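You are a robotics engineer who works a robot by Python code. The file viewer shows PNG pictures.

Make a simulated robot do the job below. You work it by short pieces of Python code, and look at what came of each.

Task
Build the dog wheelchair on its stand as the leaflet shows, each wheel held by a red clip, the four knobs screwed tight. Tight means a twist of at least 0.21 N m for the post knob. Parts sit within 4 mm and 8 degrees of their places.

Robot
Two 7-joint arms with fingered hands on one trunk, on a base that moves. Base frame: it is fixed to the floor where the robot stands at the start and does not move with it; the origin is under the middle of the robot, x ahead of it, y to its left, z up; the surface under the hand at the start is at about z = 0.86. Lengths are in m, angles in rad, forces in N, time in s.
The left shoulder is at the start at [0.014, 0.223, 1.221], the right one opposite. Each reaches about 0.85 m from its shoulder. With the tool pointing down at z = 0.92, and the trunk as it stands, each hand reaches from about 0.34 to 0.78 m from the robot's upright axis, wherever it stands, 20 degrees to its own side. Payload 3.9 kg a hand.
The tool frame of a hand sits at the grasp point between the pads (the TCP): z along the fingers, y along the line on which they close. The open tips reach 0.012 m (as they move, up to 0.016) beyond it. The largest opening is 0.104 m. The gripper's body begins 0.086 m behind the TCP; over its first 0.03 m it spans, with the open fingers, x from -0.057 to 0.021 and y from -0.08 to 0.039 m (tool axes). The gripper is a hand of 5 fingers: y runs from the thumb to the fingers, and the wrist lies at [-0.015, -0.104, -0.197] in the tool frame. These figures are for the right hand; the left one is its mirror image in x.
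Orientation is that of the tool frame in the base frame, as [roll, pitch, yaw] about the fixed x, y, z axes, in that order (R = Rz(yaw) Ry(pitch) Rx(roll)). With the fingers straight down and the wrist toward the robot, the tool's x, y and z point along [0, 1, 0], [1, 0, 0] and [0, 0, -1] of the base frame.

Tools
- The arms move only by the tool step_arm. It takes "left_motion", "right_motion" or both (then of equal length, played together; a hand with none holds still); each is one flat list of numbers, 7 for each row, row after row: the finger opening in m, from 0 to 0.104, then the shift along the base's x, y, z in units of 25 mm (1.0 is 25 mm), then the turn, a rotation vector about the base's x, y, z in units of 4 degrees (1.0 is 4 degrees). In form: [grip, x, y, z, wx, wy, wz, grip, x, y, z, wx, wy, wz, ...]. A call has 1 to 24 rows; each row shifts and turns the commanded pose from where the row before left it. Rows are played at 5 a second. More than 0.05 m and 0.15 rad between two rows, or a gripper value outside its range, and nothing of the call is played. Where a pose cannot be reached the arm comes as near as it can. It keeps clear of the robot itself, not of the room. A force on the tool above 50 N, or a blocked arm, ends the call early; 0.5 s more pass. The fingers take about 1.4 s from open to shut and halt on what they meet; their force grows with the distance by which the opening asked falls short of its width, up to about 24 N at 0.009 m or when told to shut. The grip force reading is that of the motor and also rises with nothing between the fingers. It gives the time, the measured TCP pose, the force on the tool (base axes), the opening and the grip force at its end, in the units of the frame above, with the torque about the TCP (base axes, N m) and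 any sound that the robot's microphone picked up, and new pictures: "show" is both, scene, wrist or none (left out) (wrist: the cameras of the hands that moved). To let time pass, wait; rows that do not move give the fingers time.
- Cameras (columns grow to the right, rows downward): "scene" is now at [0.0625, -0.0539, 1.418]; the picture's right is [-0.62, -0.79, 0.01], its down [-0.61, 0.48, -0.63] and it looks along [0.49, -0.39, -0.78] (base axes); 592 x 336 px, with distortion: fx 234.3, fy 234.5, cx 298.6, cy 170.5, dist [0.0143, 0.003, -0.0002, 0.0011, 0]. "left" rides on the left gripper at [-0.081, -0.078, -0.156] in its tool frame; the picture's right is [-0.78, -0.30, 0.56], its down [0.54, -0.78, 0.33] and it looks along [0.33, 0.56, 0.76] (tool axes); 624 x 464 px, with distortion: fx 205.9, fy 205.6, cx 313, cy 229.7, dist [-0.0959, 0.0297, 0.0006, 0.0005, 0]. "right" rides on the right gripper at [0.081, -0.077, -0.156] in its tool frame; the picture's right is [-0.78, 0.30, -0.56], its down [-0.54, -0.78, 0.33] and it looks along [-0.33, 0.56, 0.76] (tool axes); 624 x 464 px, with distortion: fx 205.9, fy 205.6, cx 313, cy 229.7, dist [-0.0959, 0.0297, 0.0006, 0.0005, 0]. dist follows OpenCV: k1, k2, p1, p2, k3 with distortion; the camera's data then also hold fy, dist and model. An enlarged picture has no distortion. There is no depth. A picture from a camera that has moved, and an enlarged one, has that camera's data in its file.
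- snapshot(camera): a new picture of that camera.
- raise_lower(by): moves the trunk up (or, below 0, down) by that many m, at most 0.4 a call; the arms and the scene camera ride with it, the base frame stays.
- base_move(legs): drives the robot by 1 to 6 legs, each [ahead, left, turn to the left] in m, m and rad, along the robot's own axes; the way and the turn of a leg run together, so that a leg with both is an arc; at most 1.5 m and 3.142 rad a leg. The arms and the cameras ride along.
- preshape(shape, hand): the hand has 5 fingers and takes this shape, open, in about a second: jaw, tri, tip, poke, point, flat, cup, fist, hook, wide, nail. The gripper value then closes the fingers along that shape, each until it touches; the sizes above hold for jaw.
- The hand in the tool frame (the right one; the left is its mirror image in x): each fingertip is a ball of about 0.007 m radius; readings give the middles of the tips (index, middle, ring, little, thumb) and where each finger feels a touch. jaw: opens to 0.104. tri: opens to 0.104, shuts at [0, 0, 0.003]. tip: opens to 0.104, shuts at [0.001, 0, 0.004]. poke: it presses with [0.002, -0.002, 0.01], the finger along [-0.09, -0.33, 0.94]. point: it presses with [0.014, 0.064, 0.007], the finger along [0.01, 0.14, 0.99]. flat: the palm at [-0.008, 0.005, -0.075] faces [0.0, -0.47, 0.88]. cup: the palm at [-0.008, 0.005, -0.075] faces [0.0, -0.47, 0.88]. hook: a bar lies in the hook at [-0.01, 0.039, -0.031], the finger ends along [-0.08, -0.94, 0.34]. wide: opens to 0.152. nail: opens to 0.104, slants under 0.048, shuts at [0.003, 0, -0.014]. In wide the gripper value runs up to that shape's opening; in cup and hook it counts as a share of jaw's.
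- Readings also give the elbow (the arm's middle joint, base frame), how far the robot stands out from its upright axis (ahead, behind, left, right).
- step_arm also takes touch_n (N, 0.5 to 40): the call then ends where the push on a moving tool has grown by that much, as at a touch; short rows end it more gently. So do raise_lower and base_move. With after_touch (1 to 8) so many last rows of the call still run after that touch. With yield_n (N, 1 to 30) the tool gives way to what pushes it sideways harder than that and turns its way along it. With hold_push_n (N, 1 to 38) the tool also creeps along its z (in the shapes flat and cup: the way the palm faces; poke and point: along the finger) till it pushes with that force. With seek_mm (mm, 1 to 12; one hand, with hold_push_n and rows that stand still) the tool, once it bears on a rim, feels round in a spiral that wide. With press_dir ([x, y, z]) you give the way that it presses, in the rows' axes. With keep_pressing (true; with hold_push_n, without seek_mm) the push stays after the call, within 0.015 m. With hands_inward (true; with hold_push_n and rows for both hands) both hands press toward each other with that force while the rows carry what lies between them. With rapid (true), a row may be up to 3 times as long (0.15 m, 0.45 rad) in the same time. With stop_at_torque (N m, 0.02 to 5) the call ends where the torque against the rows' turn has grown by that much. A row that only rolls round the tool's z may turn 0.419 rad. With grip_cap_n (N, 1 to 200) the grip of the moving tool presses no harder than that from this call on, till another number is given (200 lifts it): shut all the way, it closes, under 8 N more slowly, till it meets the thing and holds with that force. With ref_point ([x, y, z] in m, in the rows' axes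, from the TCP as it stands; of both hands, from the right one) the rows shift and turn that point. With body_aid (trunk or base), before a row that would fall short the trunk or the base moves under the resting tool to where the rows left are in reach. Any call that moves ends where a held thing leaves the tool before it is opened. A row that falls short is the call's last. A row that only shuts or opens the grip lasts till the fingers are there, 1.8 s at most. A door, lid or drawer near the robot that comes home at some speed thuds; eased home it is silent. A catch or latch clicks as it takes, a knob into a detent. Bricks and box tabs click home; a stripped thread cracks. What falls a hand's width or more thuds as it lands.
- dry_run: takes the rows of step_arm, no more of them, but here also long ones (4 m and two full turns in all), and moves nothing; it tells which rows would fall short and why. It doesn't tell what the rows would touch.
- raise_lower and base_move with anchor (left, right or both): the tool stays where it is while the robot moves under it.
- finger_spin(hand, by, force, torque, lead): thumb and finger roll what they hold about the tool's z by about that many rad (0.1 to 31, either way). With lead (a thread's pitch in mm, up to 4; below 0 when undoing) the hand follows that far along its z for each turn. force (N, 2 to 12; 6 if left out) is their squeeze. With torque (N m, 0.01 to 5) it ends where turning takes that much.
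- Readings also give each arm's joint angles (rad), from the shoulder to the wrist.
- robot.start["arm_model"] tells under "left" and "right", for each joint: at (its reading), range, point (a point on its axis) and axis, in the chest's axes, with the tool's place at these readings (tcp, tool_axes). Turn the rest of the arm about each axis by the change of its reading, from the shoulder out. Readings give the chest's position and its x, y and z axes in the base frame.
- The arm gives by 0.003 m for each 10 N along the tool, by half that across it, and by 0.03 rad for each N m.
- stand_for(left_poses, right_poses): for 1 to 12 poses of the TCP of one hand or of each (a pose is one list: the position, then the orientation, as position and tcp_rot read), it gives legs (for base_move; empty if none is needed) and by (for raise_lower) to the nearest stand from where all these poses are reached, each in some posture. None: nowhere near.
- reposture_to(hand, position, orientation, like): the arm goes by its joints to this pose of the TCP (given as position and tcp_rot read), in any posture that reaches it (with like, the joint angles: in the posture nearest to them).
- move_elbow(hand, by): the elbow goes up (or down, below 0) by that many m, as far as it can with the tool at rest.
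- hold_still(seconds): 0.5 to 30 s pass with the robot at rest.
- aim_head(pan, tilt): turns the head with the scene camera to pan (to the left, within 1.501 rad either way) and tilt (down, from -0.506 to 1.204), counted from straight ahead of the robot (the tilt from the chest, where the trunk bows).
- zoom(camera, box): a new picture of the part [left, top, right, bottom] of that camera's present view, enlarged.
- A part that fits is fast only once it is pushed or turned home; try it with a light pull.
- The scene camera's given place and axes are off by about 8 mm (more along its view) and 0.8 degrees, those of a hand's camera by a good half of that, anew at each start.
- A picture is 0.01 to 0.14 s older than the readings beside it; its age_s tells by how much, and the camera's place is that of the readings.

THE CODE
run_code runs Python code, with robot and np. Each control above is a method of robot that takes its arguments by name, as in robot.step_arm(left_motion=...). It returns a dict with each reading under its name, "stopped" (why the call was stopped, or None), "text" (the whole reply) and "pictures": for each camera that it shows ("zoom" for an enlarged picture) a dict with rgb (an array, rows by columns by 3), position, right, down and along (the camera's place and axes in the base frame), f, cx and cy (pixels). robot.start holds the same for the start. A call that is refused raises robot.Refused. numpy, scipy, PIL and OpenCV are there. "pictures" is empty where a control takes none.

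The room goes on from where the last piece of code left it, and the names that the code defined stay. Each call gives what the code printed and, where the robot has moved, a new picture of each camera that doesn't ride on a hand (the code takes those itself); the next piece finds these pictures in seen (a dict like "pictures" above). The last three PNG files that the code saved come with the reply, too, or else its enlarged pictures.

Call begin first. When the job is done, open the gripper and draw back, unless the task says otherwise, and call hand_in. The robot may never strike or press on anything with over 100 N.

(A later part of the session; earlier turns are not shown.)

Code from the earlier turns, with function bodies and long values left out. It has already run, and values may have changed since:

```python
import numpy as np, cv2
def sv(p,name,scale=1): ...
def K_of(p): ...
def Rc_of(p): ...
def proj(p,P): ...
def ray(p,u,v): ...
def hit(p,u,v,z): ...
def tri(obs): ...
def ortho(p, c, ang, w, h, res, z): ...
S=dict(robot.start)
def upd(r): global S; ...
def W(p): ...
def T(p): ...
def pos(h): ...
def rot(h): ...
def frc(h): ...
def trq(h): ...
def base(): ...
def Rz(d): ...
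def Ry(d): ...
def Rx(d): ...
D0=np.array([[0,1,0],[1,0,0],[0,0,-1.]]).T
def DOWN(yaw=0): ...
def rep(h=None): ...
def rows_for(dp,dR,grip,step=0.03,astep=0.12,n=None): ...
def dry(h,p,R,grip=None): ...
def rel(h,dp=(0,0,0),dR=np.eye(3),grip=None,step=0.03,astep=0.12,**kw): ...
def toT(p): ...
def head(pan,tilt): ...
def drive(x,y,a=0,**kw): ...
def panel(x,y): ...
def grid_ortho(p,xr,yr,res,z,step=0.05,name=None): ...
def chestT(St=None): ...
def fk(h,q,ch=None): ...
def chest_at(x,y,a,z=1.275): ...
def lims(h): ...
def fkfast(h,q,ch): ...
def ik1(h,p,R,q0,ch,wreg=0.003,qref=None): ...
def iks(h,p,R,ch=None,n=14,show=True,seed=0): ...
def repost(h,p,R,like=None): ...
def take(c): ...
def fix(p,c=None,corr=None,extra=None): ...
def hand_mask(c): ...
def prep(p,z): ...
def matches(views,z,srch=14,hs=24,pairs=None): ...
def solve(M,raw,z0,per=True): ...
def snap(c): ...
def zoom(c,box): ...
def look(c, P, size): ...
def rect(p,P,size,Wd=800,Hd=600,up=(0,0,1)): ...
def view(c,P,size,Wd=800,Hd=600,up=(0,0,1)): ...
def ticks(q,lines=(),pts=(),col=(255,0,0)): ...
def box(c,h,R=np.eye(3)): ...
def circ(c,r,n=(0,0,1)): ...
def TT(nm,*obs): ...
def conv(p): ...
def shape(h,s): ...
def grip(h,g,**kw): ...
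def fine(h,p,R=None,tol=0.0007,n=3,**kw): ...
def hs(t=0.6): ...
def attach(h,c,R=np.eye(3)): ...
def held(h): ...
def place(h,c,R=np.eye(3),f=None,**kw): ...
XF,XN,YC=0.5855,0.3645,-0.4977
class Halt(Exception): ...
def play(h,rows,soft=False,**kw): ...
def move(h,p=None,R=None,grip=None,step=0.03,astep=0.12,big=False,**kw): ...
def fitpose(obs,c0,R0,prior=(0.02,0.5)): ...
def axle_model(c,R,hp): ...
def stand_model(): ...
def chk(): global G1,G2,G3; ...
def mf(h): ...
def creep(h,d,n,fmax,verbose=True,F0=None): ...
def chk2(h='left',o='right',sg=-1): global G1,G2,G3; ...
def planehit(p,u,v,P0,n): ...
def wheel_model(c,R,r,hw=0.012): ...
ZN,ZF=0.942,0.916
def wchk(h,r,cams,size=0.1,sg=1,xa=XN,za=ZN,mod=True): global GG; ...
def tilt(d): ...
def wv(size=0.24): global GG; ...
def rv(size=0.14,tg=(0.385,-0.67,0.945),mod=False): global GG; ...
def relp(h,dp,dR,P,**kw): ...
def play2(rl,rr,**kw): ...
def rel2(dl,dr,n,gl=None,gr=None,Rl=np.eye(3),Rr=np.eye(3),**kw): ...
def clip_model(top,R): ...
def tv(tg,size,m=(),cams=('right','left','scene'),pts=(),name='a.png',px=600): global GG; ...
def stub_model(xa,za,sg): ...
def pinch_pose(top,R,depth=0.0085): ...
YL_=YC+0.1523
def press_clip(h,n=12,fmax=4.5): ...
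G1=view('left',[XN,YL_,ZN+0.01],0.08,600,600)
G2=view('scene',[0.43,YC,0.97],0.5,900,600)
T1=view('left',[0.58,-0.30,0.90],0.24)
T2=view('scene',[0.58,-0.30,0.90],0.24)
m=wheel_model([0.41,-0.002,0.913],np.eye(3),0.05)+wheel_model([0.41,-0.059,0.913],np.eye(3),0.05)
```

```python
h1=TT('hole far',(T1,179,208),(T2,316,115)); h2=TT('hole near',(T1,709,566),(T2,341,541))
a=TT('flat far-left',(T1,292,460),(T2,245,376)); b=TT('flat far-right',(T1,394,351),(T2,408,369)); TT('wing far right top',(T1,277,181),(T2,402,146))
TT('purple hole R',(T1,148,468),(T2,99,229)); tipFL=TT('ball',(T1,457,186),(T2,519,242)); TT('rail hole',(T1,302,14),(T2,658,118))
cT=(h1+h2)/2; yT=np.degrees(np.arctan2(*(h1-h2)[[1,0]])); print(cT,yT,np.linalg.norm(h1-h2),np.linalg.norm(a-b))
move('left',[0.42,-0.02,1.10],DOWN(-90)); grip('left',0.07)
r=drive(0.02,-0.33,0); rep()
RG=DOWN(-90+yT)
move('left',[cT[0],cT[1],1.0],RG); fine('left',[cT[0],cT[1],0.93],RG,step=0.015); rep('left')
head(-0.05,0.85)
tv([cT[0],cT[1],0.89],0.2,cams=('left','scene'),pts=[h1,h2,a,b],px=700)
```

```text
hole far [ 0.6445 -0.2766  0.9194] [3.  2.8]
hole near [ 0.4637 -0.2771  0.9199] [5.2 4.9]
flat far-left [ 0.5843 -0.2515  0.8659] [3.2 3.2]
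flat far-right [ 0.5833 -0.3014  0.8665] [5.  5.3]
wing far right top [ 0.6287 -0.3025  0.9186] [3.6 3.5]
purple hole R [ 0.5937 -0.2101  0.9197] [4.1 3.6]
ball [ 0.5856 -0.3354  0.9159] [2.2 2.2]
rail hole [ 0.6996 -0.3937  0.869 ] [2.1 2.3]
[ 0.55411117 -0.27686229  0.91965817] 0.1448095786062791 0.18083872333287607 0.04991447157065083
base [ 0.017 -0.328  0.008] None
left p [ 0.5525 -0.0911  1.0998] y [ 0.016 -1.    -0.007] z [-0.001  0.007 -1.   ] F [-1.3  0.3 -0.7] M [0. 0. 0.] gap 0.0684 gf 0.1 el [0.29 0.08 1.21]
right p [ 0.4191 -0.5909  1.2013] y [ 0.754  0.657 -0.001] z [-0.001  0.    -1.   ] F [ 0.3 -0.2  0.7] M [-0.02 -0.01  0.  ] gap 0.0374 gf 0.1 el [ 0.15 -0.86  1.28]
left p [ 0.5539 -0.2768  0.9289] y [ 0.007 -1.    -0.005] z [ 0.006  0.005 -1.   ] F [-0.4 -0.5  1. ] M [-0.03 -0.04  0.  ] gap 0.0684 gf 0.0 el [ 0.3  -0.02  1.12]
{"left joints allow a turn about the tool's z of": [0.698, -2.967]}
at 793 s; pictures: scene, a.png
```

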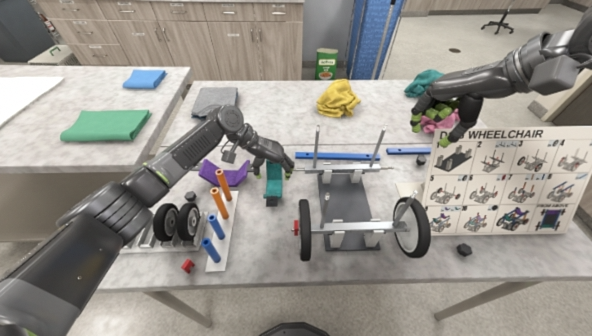

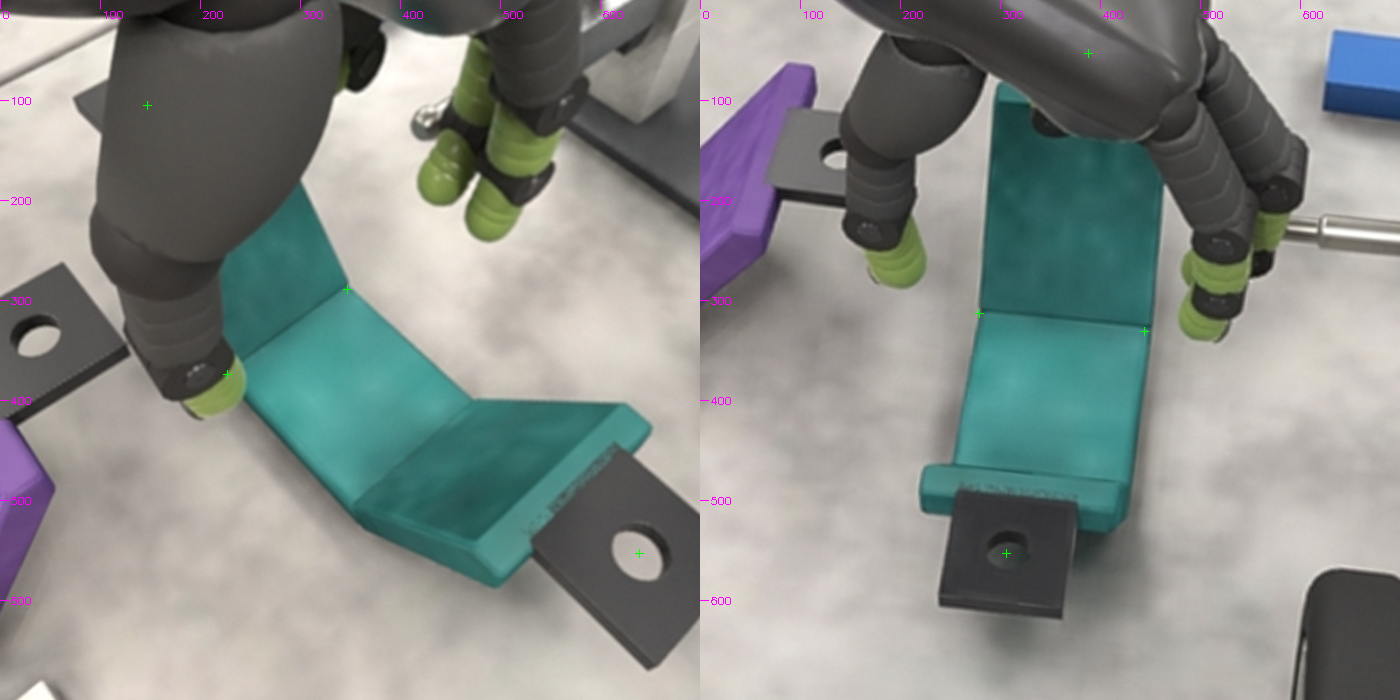

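```python
grip('left',0.064)
move('left',[0.551,-0.2768,0.885],RG,step=0.008,touch_n=3); rep('left')
move('left',[0.551,-0.2768,0.866],RG,step=0.003,touch_n=3); hs(0.5); rep('left')
grip('left',0.036); hs(0.8); rep('left')
attach('left',[0.5541,-0.2769,0.9197],Rz(yT))
def sling_model(c,R,w=0.025):
    c=np.array(c,float); L=[]
    for s in(-1,1): L+=circ(c+R@[s*0.0904,0,0],0.0062,R[:,2])
    for s in(-1,1): L+=[[c+R@[a,s*w,b] for a,b in[(-0.074,0),(-0.03,-0.0535),(0.03,-0.0535),(0.074,0)]]]
    return L
rel('left',[0,0,0.015],step=0.003); hs(0.8); rep('left')
c,R=held('left'); tv(c-[0,0,0.03],0.22,sling_model(c,R),cams=('left','scene'),px=700)
```

```text
left p [ 0.5528 -0.2747  0.8842] y [ 0.006 -1.    -0.004] z [-0.005  0.004 -1.   ] F [ 0.4  0.4 -0.2] M [ 0.   -0.03  0.01] gap 0.0632 gf 0.1 el [ 0.3  -0.04  1.1 ]
{"left joints allow a turn about the tool's z of": [0.524, -3.316]}
stopped: stopped in row 7 (left hand): the force on the tool changed by as much as was asked; the commanded pose now lies on the row's line, as far along as the tool got
left p [ 0.5507 -0.279   0.871 ] y [-0.003 -1.     0.005] z [ 0.001 -0.005 -1.   ] F [-0.3  0.7  0.7] M [-0.05 -0.03  0.02] gap 0.0633 gf 0.0 el [ 0.29 -0.04  1.1 ]
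{'left_mean force': [0.09, 0.11, 0.62], 'left_touch': [None, [0.0118, 0.039, 0.012], None, None, None], 'right_mean force': [-0.01, 0.38, 0.1]}
left p [ 0.5503 -0.2782  0.8727] y [-0.003 -1.     0.005] z [ 0.001 -0.005 -1.   ] F [-0.7  0.7 -1.1] M [-0.02 -0.01 -0.01] gap 0.0432 gf 19.8 el [ 0.29 -0.03  1.1 ]
{'left_mean force': [-0.27, -0.08, -0.69], 'left_touch': [[-0.008, 0.0271, 0.0038], [0.0091, 0.0258, 0.0045], None, None, [-0.0001, -0.0264, 0.003]], 'right_mean force': [0.18, 0.27, -0.57]}
left p [ 0.5515 -0.2776  0.888 ] y [-0.003 -1.     0.005] z [ 0.001 -0.005 -1.   ] F [ 0.1  0.7 -0.3] M [-0.02  0.02 -0.03] gap 0.0432 gf 19.3 el [ 0.3  -0.03  1.11]
{'left_mean force': [0.21, -0.46, -0.58], 'left_touch': [[-0.0077, 0.027, 0.0035], [0.009, 0.0261, 0.0036], None, None, [-0.0002, -0.0259, 0.003]], 'right_mean force': [0.26, 0.21, 0.02]}
at 804 s; pictures: scene, a.png
```

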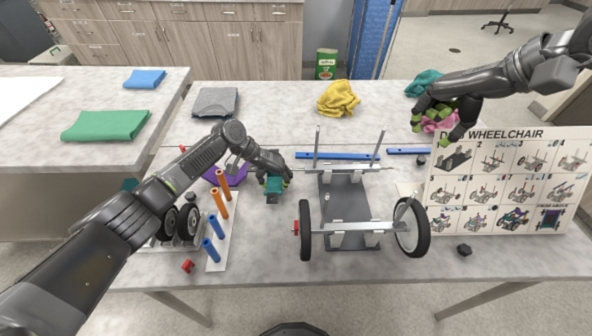

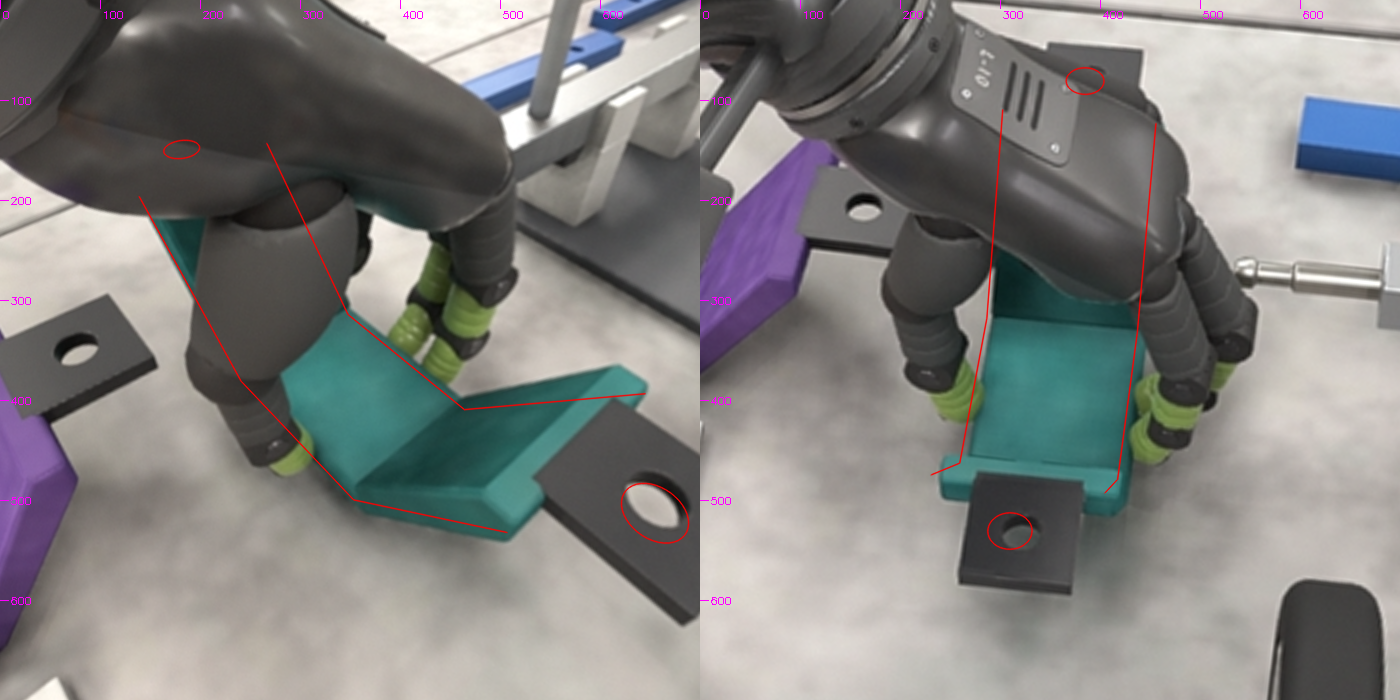

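```python
rel('left',[-0.06,0.0,0.0],step=0.012); rel('left',[-0.04,0.03,0.0],step=0.012); rep('left')
rel('left',[0,0,-0.010],step=0.003); creep('left',[0,0,-0.002],6,0.6)
cT=held('left')[0]; print(cT)
grip('left',0.066); rel('left',[0,0,0.1],step=0.012)
move('left',[0.42,-0.10,1.08],DOWN(-90),grip=0.042); rep('left')
r=drive(-0.05,-0.22,0); rep()
move('left',[0.41,-0.002,1.04],DOWN(-90)); fine('left',[0.41,-0.002,0.99],DOWN(-90),step=0.012)
move('left',[0.41,-0.002,0.953],DOWN(-90),step=0.005,touch_n=3); rep('left')
m=wheel_model([0.41,-0.002,0.913],np.eye(3),0.05)
tv([0.41,-0.002,0.93],0.15,m,cams=('left','scene'),px=600)
```

```text
left p [ 0.4495 -0.2477  0.8866] y [-0.003 -1.     0.005] z [ 0.003 -0.005 -1.   ] F [-0.4 -0.4 -0.4] M [0.02 0.02 0.  ] gap 0.0432 gf 19.3 el [0.23 0.05 1.08]
{'left_touch': [[-0.0084, 0.0272, 0.0037], [0.0092, 0.0258, 0.0036], None, None, [-0.0007, -0.026, 0.0026]], "left joints allow a turn about the tool's z of": [2.443, -2.618]}
[ 0.4502 -0.2478  0.8773] [-0.1  0.3 -0.7] [0.02 0.01 0.  ] 
[ 0.4508 -0.2474  0.8728] [ 0.1  0.1 -0.8] [ 0.01 -0.02  0.  ] 
[ 0.4516 -0.2478  0.8725] [ 0.3  0.3 -0.4] [ 0.01 -0.02 -0.03] 
[ 0.4517 -0.2478  0.8721] [-0.3  0.3  2.8] [-0.04  0.04  0.02] 
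[ 0.45543875 -0.24639618  0.91910478]
left p [ 0.4215 -0.0986  1.0783] y [-0.002 -1.    -0.004] z [-0.006  0.004 -1.   ] F [-1.2 -0.3  0. ] M [-0.    0.01  0.01] gap 0.0404 gf 0.1 el [0.19 0.16 1.17]
{"left joints allow a turn about the tool's z of": [2.443, -3.316]}
base [-0.052 -0.217  0.008] None
left p [0.3526 0.0112 1.0779] y [-0.    -1.    -0.004] z [-0.004  0.004 -1.   ] F [-0.4 -0.1 -0.1] M [-0.    0.03 -0.02] gap 0.0404 gf 0.0 el [0.12 0.26 1.17]
right p [ 0.3531 -0.48    1.2012] y [ 0.754  0.657 -0.001] z [-0. -0. -1.] F [-0.4 -0.5  0.3] M [-0.03 -0.01 -0.01] gap 0.0374 gf 0.1 el [ 0.08 -0.75  1.27]
stopped: stopped in row 8 (left hand): the force on the tool changed by as much as was asked; the commanded pose now lies on the row's line, as far along as the tool got
left p [ 0.4105 -0.0037  0.9653] y [ 0.    -1.    -0.001] z [ 0.005  0.001 -1.   ] F [0.8 0.2 1.5] M [-0.02  0.    0.  ] gap 0.0404 gf 0.1 el [0.14 0.22 1.12]
STOPPED: stopped in row 8 (left hand): the force on the tool changed by as much as was asked; the commanded pose now lies on the row's line, as far along as the tool got
{'left_touch': [None, [0.0076, 0.0435, 0.0005], None, None, None], "left joints allow a turn about the tool's z of": [2.094, -2.443], 'stopped in row 8 (left hand)': "the force on the tool changed by as much as was asked; the commanded pose now lies on the row's line, as far along as the tool got"}
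at 826 s; pictures: scene, a.png
```

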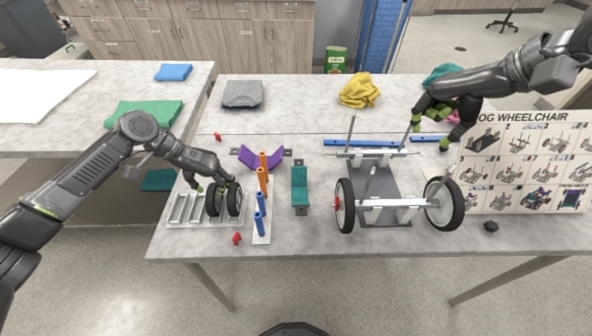

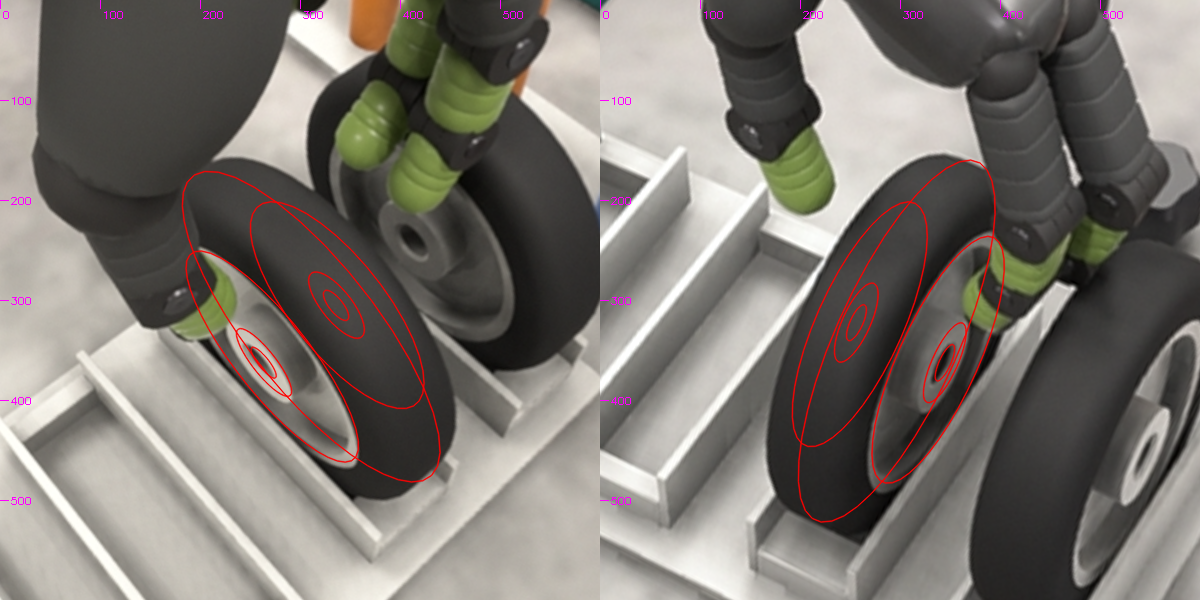

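```python
rel('left',[0,0.005,0.001],grip=0.036,step=0.002); hs(0.5)
move('left',[0.41,0.0015,0.953],DOWN(-90),step=0.003,touch_n=3); rep('left')
move('left',[0.41,-0.001,0.9525],DOWN(-90),grip=0.028); 
grip('left',0.010); hs(0.8); rep('left')
attach('left',[0.41,-0.0015,0.913])
rel('left',[0,0,0.04],step=0.005); hs(0.8); rep('left')
c,R=held('left'); tv(c,0.15,wheel_model(c,R,0.05),cams=('left','scene'),px=600)
```

```text
left p [0.4108 0.0027 0.9516] y [ 0.    -1.     0.005] z [ 0.001 -0.005 -1.   ] F [-0.1 -1.2  1.2] M [ 0.   -0.01  0.  ] gap 0.035 gf 0.1 el [0.14 0.22 1.12]
{"left joints allow a turn about the tool's z of": [2.094, -2.443]}
left p [ 0.41   -0.001   0.9544] y [-0.    -1.    -0.003] z [-0.009  0.003 -1.   ] F [ 0.2 -0.6  1.5] M [-0.04 -0.01  0.01] gap 0.0216 gf 24.0 el [0.15 0.22 1.12]
{'left_mean force': [0.11, 0.07, 0.84], 'left_touch': [[-0.0079, 0.0133, 0.0036], [0.0075, 0.013, 0.0029], None, None, [-0.0015, -0.0105, 0.0015]], 'right_mean force': [-0.21, -0.12, 0.19]}
left p [ 0.4108 -0.0021  0.9933] y [-0.    -1.    -0.005] z [-0.009  0.005 -1.   ] F [ 0.5 -0.5 -0.5] M [ 0.    0.   -0.02] gap 0.0214 gf 23.9 el [0.15 0.22 1.13]
{'left_mean force': [-0.4, 0.02, -1.03], 'left_touch': [[-0.008, 0.013, 0.0033], [0.0083, 0.013, 0.0031], None, None, [-0.0014, -0.0118, 0.001]], 'right_mean force': [-0.05, 0.11, 0.23]}
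at 834 s; pictures: scene, a.png
```

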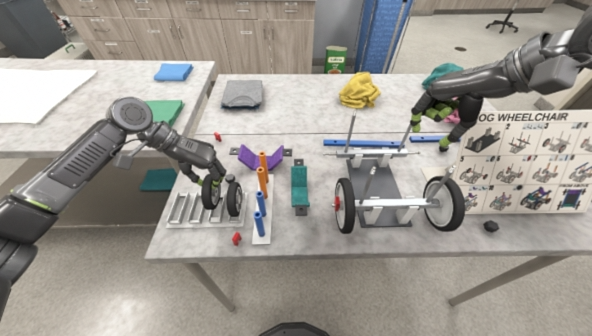

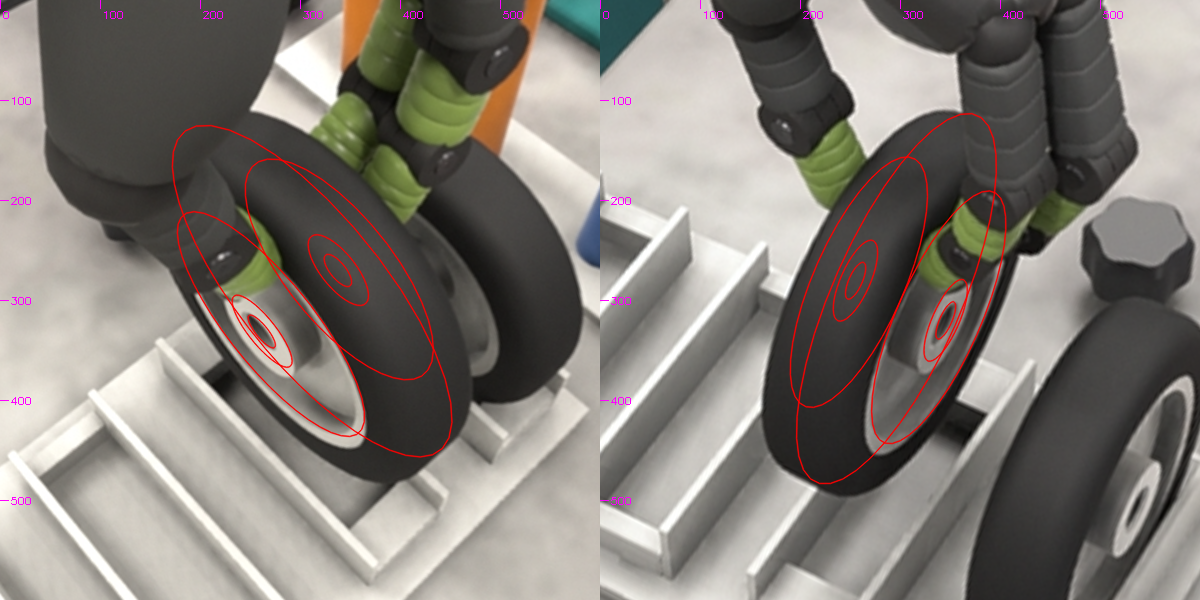

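```python
place('left',[0.42,-0.04,1.08],step=0.02)
r=drive(0.02,-0.44,0); rep()
move('right',[0.48,-0.58,1.16],DOWN(75)); rep('right')
place('left',[XF,-0.30,1.04],step=0.02); place('left',[XF,-0.307,ZF+0.004],step=0.01,touch_n=3); hs(0.5); rep('left')
head(0.2,0.85)
wchk('left',0.05,['right','scene'],size=0.09,xa=XF,za=ZF)
```

```text
base [ 0.019 -0.446  0.007] None
left p [ 0.4911 -0.265   1.1216] y [ 0.    -1.     0.002] z [ 0.    -0.002 -1.   ] F [-0.5 -0.5 -1.6] M [ 0.   -0.03  0.03] gap 0.0216 gf 23.9 el [ 0.27 -0.02  1.18]
right p [ 0.4252 -0.7073  1.2007] y [ 0.754  0.657 -0.001] z [-0.002  0.001 -1.   ] F [-0.3 -1.1 -0.4] M [ 0.01  0.   -0.04] gap 0.0374 gf 0.2 el [ 0.15 -0.98  1.27]
{'left_touch': [[-0.0092, 0.0136, 0.0033], [0.0082, 0.0128, 0.0032], None, None, [-0.002, -0.0113, 0.0024]]}
right p [ 0.4797 -0.579   1.1639] y [0.262 0.965 0.001] z [ 0.004 -0.    -1.   ] F [-0.5  0.5  0.3] M [-0.01  0.04  0.  ] gap 0.0374 gf 0.1 el [ 0.27 -0.89  1.25]
{'left_touch': [[-0.0091, 0.0129, 0.0033], [0.0087, 0.0128, 0.0036], None, None, [-0.001, -0.0119, 0.0015]], "right joints allow a turn about the tool's z of": [3.665, -2.443]}
left p [ 0.5878 -0.3085  0.9596] y [ 0.006 -1.     0.003] z [-0.005 -0.003 -1.   ] F [ 1.1 -0.8 -0.7] M [0.03 0.01 0.03] gap 0.0211 gf 24.7 el [ 0.31 -0.12  1.14]
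{'left_mean force': [-0.18, -0.16, -0.97], 'left_touch': [[-0.009, 0.0125, 0.0031], [0.0095, 0.0135, 0.0029], None, None, [-0.0003, -0.0109, 0.0014]], 'right_mean force': [0.38, 0.09, 0.09]}
at 849 s; pictures: scene, a.png
```

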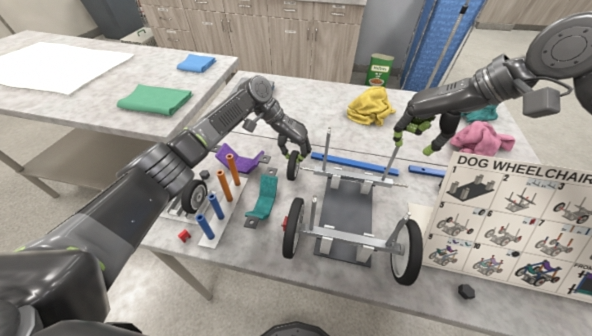

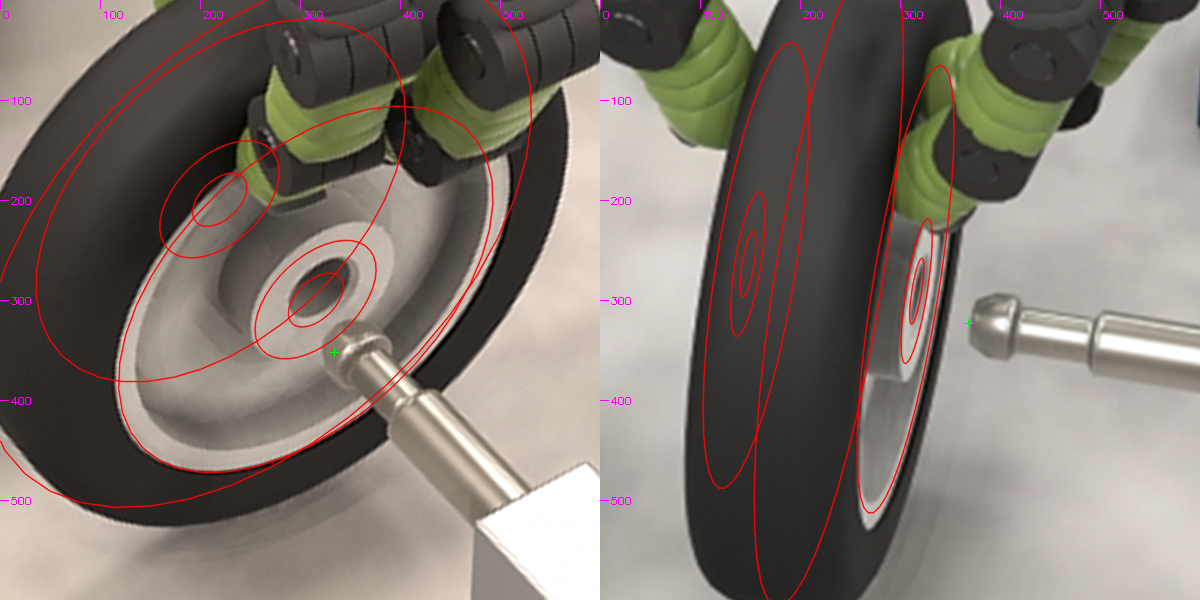

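```python
hole=TT('hole',(GG[0],323,288),(GG[1],316,295)); ball=TT('ball',(GG[0],359,358),(GG[1],404,327)); print(hole-ball)
attach('left',hole+[0,0.012,0],held('left')[1])
d=ball+[0,0.0065,0]-hole
rel('left',[d[0],0,d[2]],step=0.002,touch_n=3); rel('left',[0,d[1],0],step=0.003,touch_n=3); hs(0.5); print(mf('left'),held('left')[0]-ball)
wchk('left',0.05,['right','scene'],size=0.06,xa=XF,za=ZF,mod=False)
```

```text
hole [ 0.5893 -0.3215  0.9179] [8.8 8.8]
ball [ 0.5861 -0.3357  0.9173] [7.6 7.5]
[0.00318637 0.01421934 0.0005211 ]
[-0.08713038 -0.1625063  -1.04      ] [-5.13595473e-05  1.85279740e-02 -5.78897154e-04]
at 852 s; pictures: scene, a.png
```

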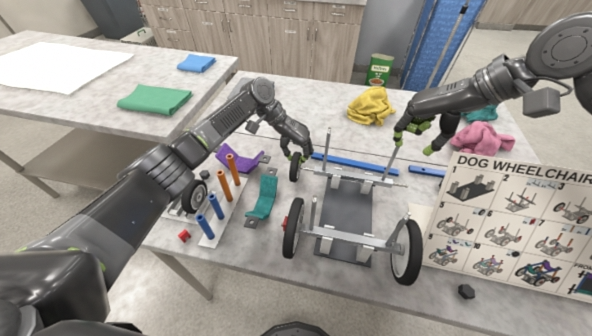

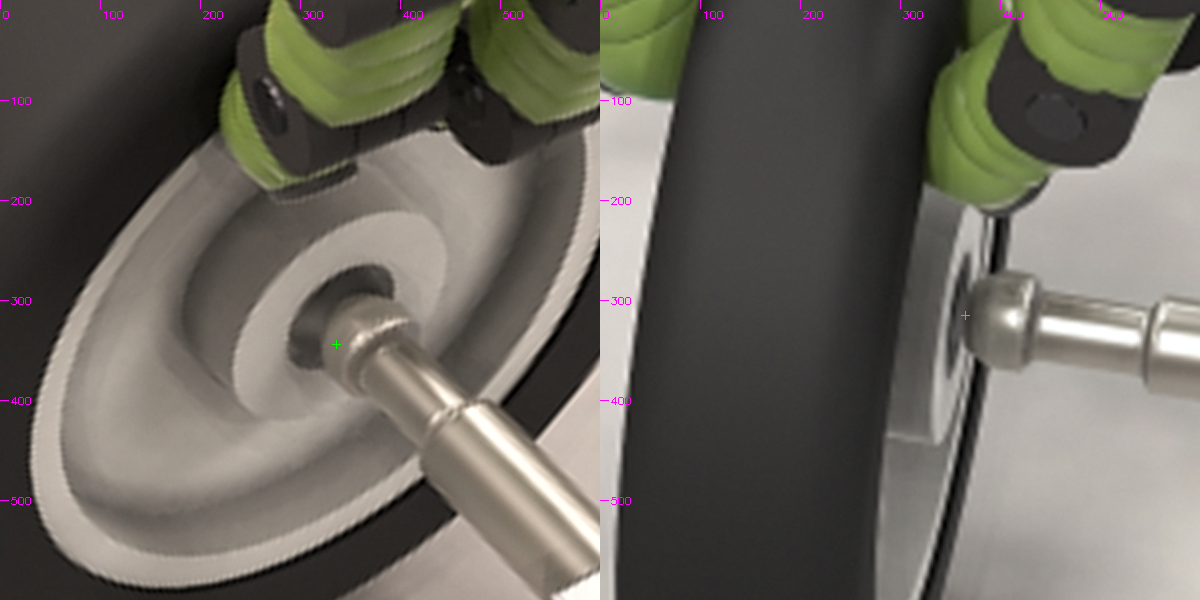

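```python
F0=np.array([0,0,-1.1])
st=creep('left',[0,-0.004,0.00005],7,2,F0=F0); print(held('left')[0])
if not st:
    for k in range(3):
        c,R=held('left'); c[[0,2]]=[0.5863,0.917]
        relp('left',[0,0,0],Ry(-12),c,step=0.003,astep=0.05,touch_n=4); st=S['stopped']; hs(0.5); print(held('left')[0].round(4),mf('left').round(1),trq('left').round(2))
        if st: break
rep('left'); tv([XF,-0.38,0.95],0.2,cams=('right','scene','left'))
```

```text
[ 0.584  -0.3196  0.9588] [ 0.  -0.1 -0.5] [0.01 0.   0.01] 
[ 0.5844 -0.3217  0.9581] [ 0.4  0.4 -0.8] [-0.02 -0.04 -0.03] 
[ 0.5836 -0.3272  0.9583] [ 0.2  0.6 -0.5] [0.04 0.04 0.01] 
[ 0.5836 -0.3319  0.9585] [ 0.2  0.2 -1. ] [-0.   -0.02  0.  ] 
[ 0.5844 -0.3346  0.9582] [-0.  -0.1 -1.3] [0.03 0.   0.02] 
[ 0.5835 -0.3393  0.9591] [ 0.1  0.1 -1.4] [ 0.01 -0.01 -0.01] 
[ 0.5835 -0.343   0.9586] [ 0.4  0.4 -1.7] [-0.    0.01 -0.02] 
[ 0.58498377 -0.3441024   0.91675792]
[ 0.5865 -0.3439  0.9186] [ 0.3 -0.2 -1.7] [-0.    0.01  0.01]
[ 0.5864 -0.3437  0.9175] [ 1.8  0.3 -1.3] [ 0.01 -0.01  0.01]
[ 0.5849 -0.3436  0.9166] [ 3.1  0.  -1.2] [ 0.03 -0.02 -0.02]
left p [ 0.5592 -0.3427  0.9497] y [ 0.007 -1.     0.002] z [ 0.582  0.002 -0.813] F [ 3.6  0.6 -0.9] M [ 0.03 -0.02 -0.02] gap 0.021 gf 24.5 el [ 0.22 -0.05  1.08]
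{'left_mean force': [2.94, -1.13, -1.15], 'left_touch': [[-0.0082, 0.0126, 0.0023], [0.0093, 0.0113, 0.0028], None, None, [-0.0015, -0.0121, 0.0017]], 'right_mean force': [-0.29, 0.0, -0.09]}
at 864 s; pictures: scene, a.png
```

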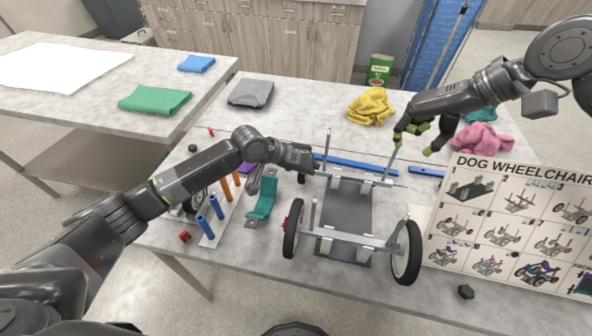

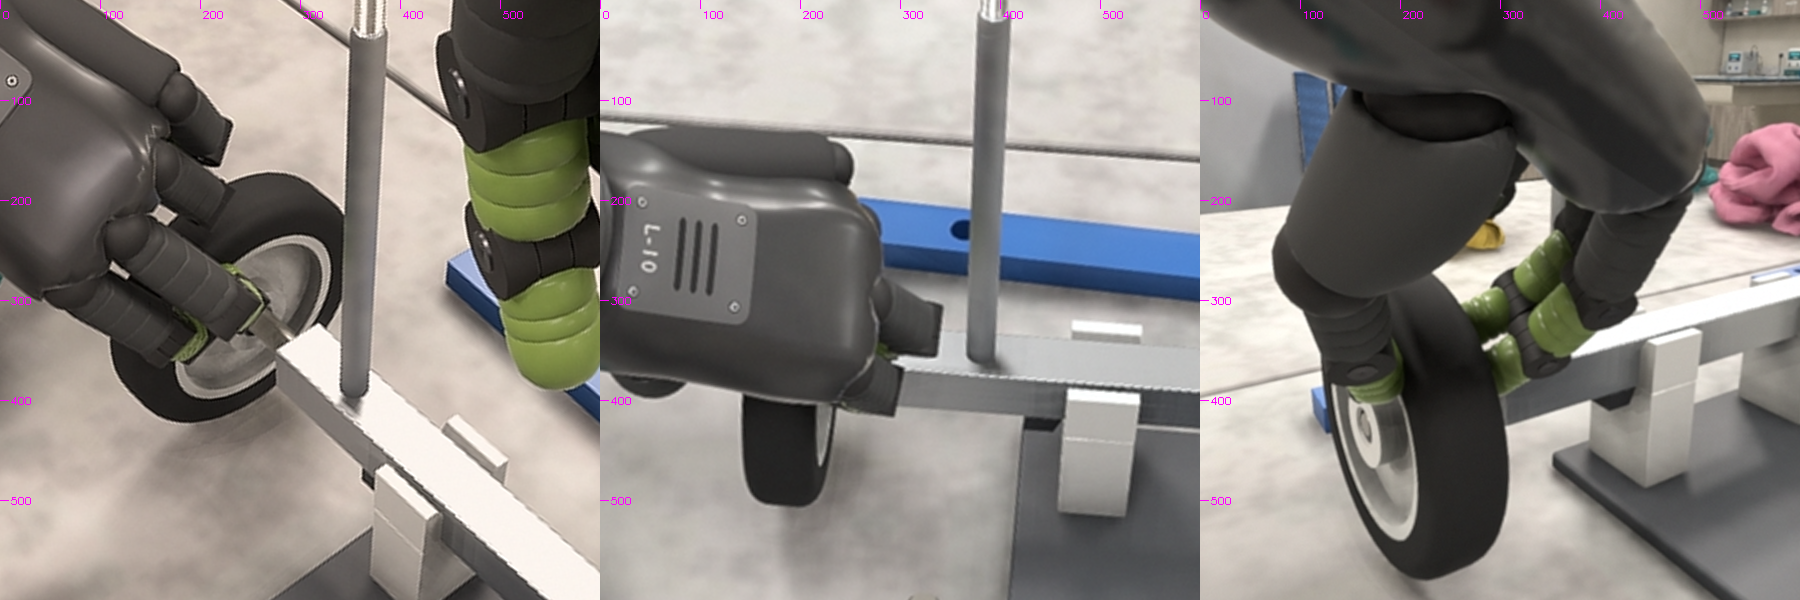

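```python
rel('left',[0.002,0,0],step=0.001); hs(0.5); print(mf('left'))
creep('left',[0,-0.003,0],9,1.5); print(held('left')[0])
rel('left',[0,0.001,0]); grip('left',0.042); hs(0.6); rep('left')
rel('left',-rot('left')[:,2]*0.05,step=0.008); rep('left')
m=axle_model([XF+0.001,YC,ZF],np.eye(3),0.175)
G1=view('left',[XF,-0.35,ZF],0.08,600,600); G2=view('scene',[XF,YC,0.97],0.42,900,600)
sv(np.hstack([ticks(G1),ticks(G2,m)]),'a.png')
```

```text
[ 0.26602217 -0.13278632  0.07      ]
[ 0.5611 -0.3472  0.9507] [0.  0.2 0.3] [0.01 0.01 0.  ] 
[ 0.561  -0.3496  0.9508] [-0.2  0.3  0.5] [-0.01  0.02 -0.02] 
[ 0.5622 -0.3528  0.95  ] [-0.   0.6  0.5] [-0.01  0.01  0.  ] 
[ 0.5614 -0.3554  0.9504] [0.3 0.3 0.1] [0. 0. 0.] 
[ 0.5612 -0.3584  0.9505] [0.3 0.6 0.2] [-0.   -0.05  0.02] 
[ 0.5618 -0.3618  0.9506] [-0.2  0.6  0.6] [-0.03 -0.01 -0.02] 
[ 0.5622 -0.3639  0.9499] [0.1 1.3 0.4] [ 0.06 -0.04 -0.01] 
[ 0.5616 -0.3644  0.9499] [0.1 4.3 0.7] [ 0.07 -0.02  0.11] 
[ 0.587242   -0.36518194  0.91681471]
left p [ 0.5619 -0.3645  0.9499] y [ 0.009 -1.     0.   ] z [ 0.579  0.005 -0.815] F [-0.1 -0.   0. ] M [ 0.02 -0.    0.02] gap 0.0409 gf 0.1 el [ 0.23 -0.06  1.08]
{'left_mean force': [-0.26, 0.19, 0.05], 'right_mean force': [0.11, 0.07, -0.08]}
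left p [ 0.5314 -0.3676  0.9899] y [ 0.009 -1.     0.   ] z [ 0.579  0.005 -0.815] F [-0.7  0.4 -0.1] M [-0.03 -0.   -0.03] gap 0.0409 gf 0.0 el [ 0.23 -0.04  1.09]
{"left joints allow a turn about the tool's z of": [3.665, -1.571]}
at 878 s; pictures: scene, a.png
```

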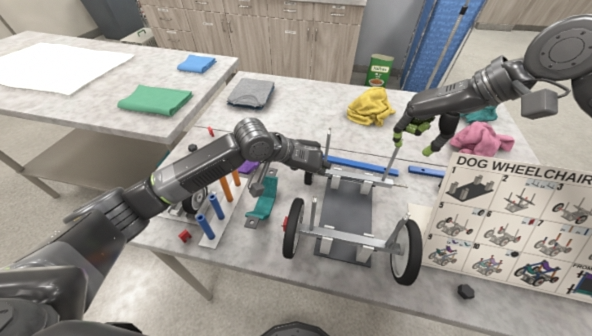

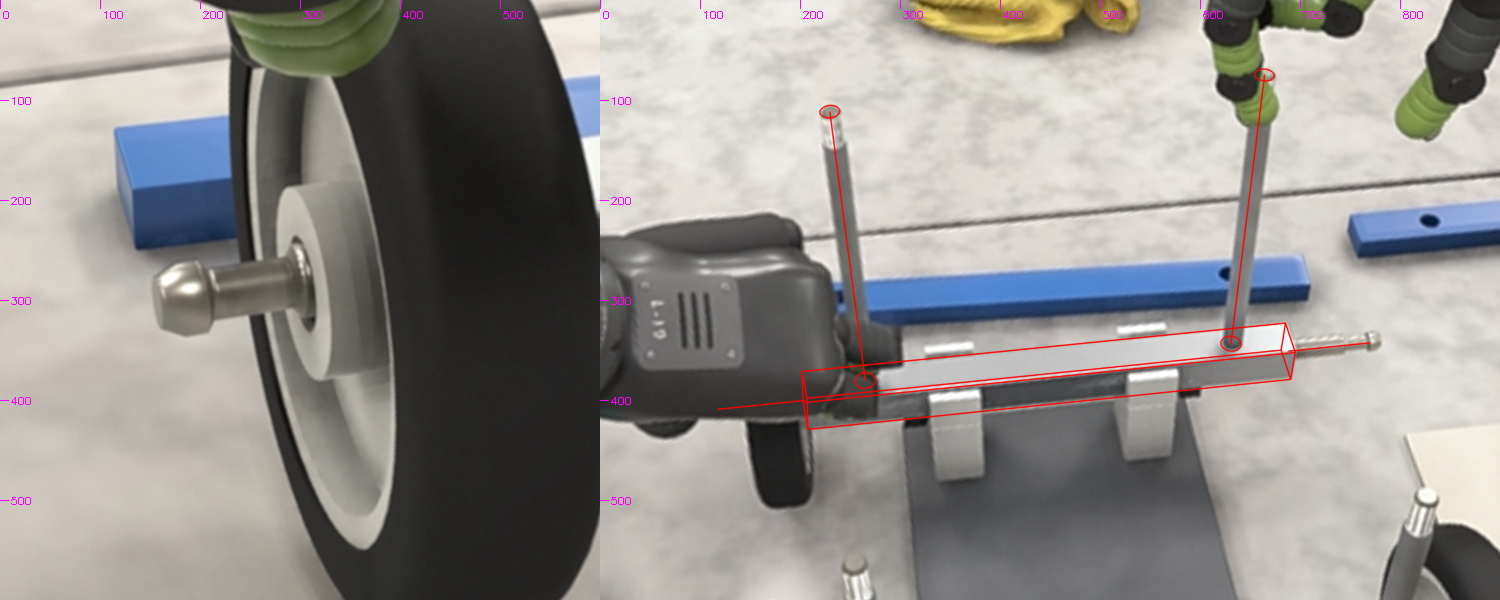

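```python
move('left',[0.50,-0.30,1.08],Ry(-15)@DOWN(-80),step=0.02); move('left',[0.45,-0.15,1.16],DOWN(-30)); shape('left','tip'); grip('left',0.042)
move('right',[0.40,-0.70,1.23],DOWN(40)); shape('right','tri'); grip('right',0.04)
r=drive(0.04,-0.17,0); rep()
head(0.3,0.8)
move('left',[0.66,0.12,1.08],DOWN(0)); rep('left')
K1=view('left',[0.73,0.06,0.88],0.09,500,500); K2=view('scene',[0.73,0.06,0.88],0.09,500,500)
move('left',[0.70,0.07,1.05],DOWN(45)); rep('left')
K3=view('left',[0.73,0.06,0.88],0.09,500,500)
sv(np.hstack([ticks(K1),ticks(K2),ticks(K3)]),'a.png')
```

```text
base [ 0.04  -0.167  0.006] None
left p [0.4731 0.125  1.1611] y [ 0.866 -0.5   -0.009] z [-0.007  0.004 -1.   ] F [ 0.1 -0.3 -0.2] M [-0.02  0.02  0.02] gap 0.0407 gf 0.0 el [0.18 0.34 1.21]
right p [ 0.422  -0.4257  1.2305] y [0.765 0.644 0.002] z [-0.001  0.004 -1.   ] F [ 0.   0.4 -0.1] M [-0.03 -0.01  0.  ] gap 0.0392 gf 0.0 el [ 0.17 -0.7   1.28]
left p [0.6604 0.1187 1.0808] y [ 1.     0.001 -0.006] z [-0.006  0.004 -1.   ] F [-0.9 -0.2  0.3] M [-0.01  0.03 -0.01] gap 0.0407 gf 0.1 el [0.29 0.24 1.17]
{"left joints allow a turn about the tool's z of": [1.396, -1.92]}
left p [0.702  0.0709 1.0497] y [0.71  0.704 0.01 ] z [ 0.008  0.005 -1.   ] F [ 0.5 -0.2  1.1] M [ 0.06  0.03 -0.02] gap 0.0407 gf 0.0 el [0.35 0.14 1.17]
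{"left joints allow a turn about the tool's z of": [1.92, -0.698]}
at 898 s; pictures: scene, a.png
```

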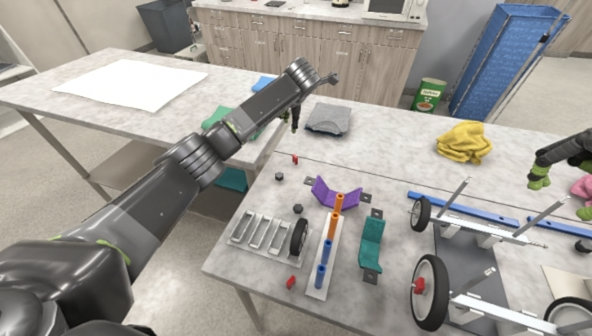

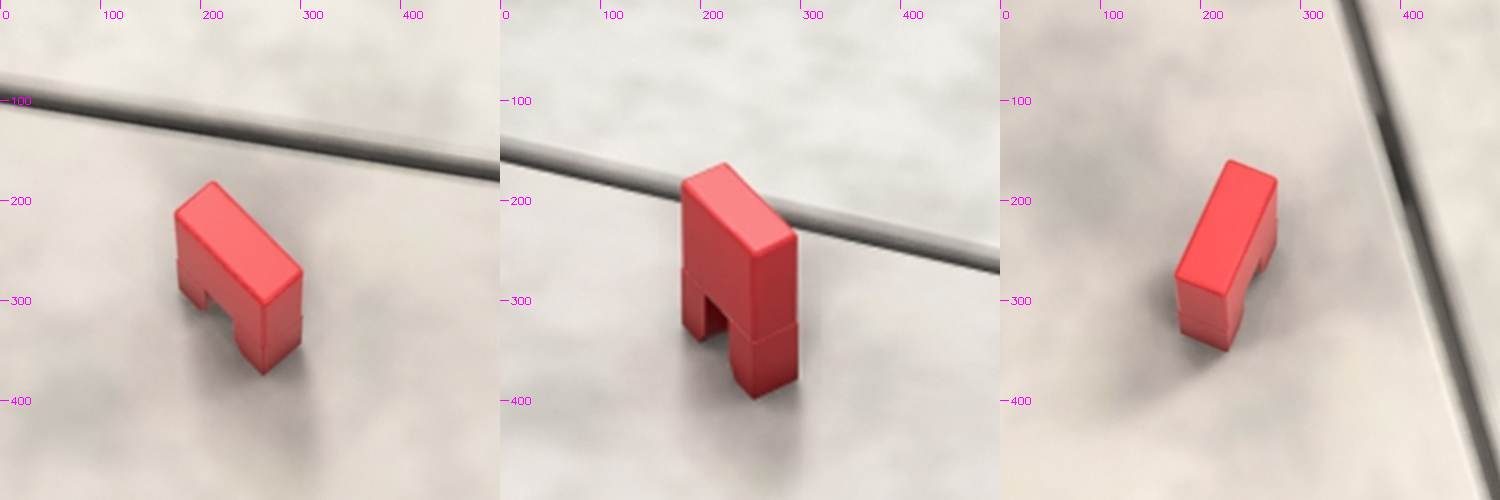

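```python
a=TT('nl',(K1,266,304),(K2,255,253),(K3,174,276)); b=TT('fl',(K1,174,213),(K2,181,182),(K3,229,158))
c=TT('fr',(K1,212,180),(K2,224,161),(K3,278,178)); d=TT('nr',(K1,304,270),(K2,298,234),(K3,226,295))
cA=(a+b+c+d)/4; w=(b-a+c-d)/2; yA=np.degrees(np.arctan2(w[1],w[0])); print(cA,yA)
move('right',[0.40,-0.44,1.30]); move('left',[0.68,0.07,1.10])
r=upd(robot.raise_lower(by=-0.09)); rep()
RA=Rz(yA); RG=RA@Ry(0)@D0; pA=pinch_pose(cA,RG)
o=iks('left',pA,RG,n=5)
move('left',pA+[0,0,0.07],RG); fine('left',pA+[0,0,0.03],RG,step=0.012); fine('left',pA,RG,step=0.006,touch_n=3); print(pos('left')-pA); rep('left')
grip('left',0.032); hs(0.5)
tv(cA-[0,0,0.008],0.07,clip_model(cA,RA),cams=('left','scene'),pts=[pos('left')+rot('left')@np.array(S['left_fingertips'][i]) for i in(0,4)])
```

```text
nl [0.715  0.0543 0.8941] [2.2 1.6 0.6]
fl [0.7295 0.0731 0.893 ] [1.9 1.7 0.7]
fr [0.7369 0.0675 0.8932] [2.9 2.  1.1]
nr [0.7228 0.0489 0.8933] [2.7 2.  0.8]
[0.72602211 0.06096422 0.89342311] 52.711707946840185
left p [0.6792 0.0706 1.0129] y [0.709 0.705 0.007] z [ 0.005  0.004 -1.   ] F [0.3 0.3 0.1] M [-0.03 -0.01 -0.01] gap 0.0407 gf 0.0 el [0.35 0.11 1.05]
right p [ 0.3995 -0.4367  1.2101] y [0.764 0.645 0.001] z [-0.003  0.005 -1.   ] F [-1.1 -0.7 -0.1] M [ 0.05 -0.    0.02] gap 0.0392 gf 0.2 el [ 0.22 -0.68  1.18]
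m 0.60 [ 1.36  0.24 -1.38  0.75  0.67 -1.41  1.49] el [0.38 0.11 1.11] wr [ 0.65 -0.01  1.08]
m 0.51 [ 1.59  0.21 -2.05  0.75  1.25 -1.21  1.64] el [0.39 0.1  1.18] wr [ 0.65 -0.01  1.08]
m 0.21 [ 1.07 -0.19  0.19  0.75 -0.78 -1.38  0.93] el [ 0.35 -0.01  1.04] wr [ 0.65 -0.01  1.08]
m 0.09 [ 1.25  0.2  -1.03  0.75 -2.78  1.47 -1.76] el [0.37 0.1  1.08] wr [ 0.65 -0.01  1.08]
m 0.08 [ 1.13 -0.32  0.58  0.75 -1.13 -1.25  0.84] el [ 0.35 -0.04  1.06] wr [ 0.65 -0.01  1.08]
[-0.00099766  0.00026628 -0.0003    ]
left p [0.725  0.0612 0.8867] y [ 0.607  0.795 -0.004] z [-0.001 -0.004 -1.   ] F [-0.4 -0.1  0.1] M [-0.01  0.03  0.02] gap 0.0407 gf 0.1 el [0.36 0.06 1.05]
{"left joints allow a turn about the tool's z of": [1.745, -0.175]}
at 910 s; pictures: scene, a.png
```

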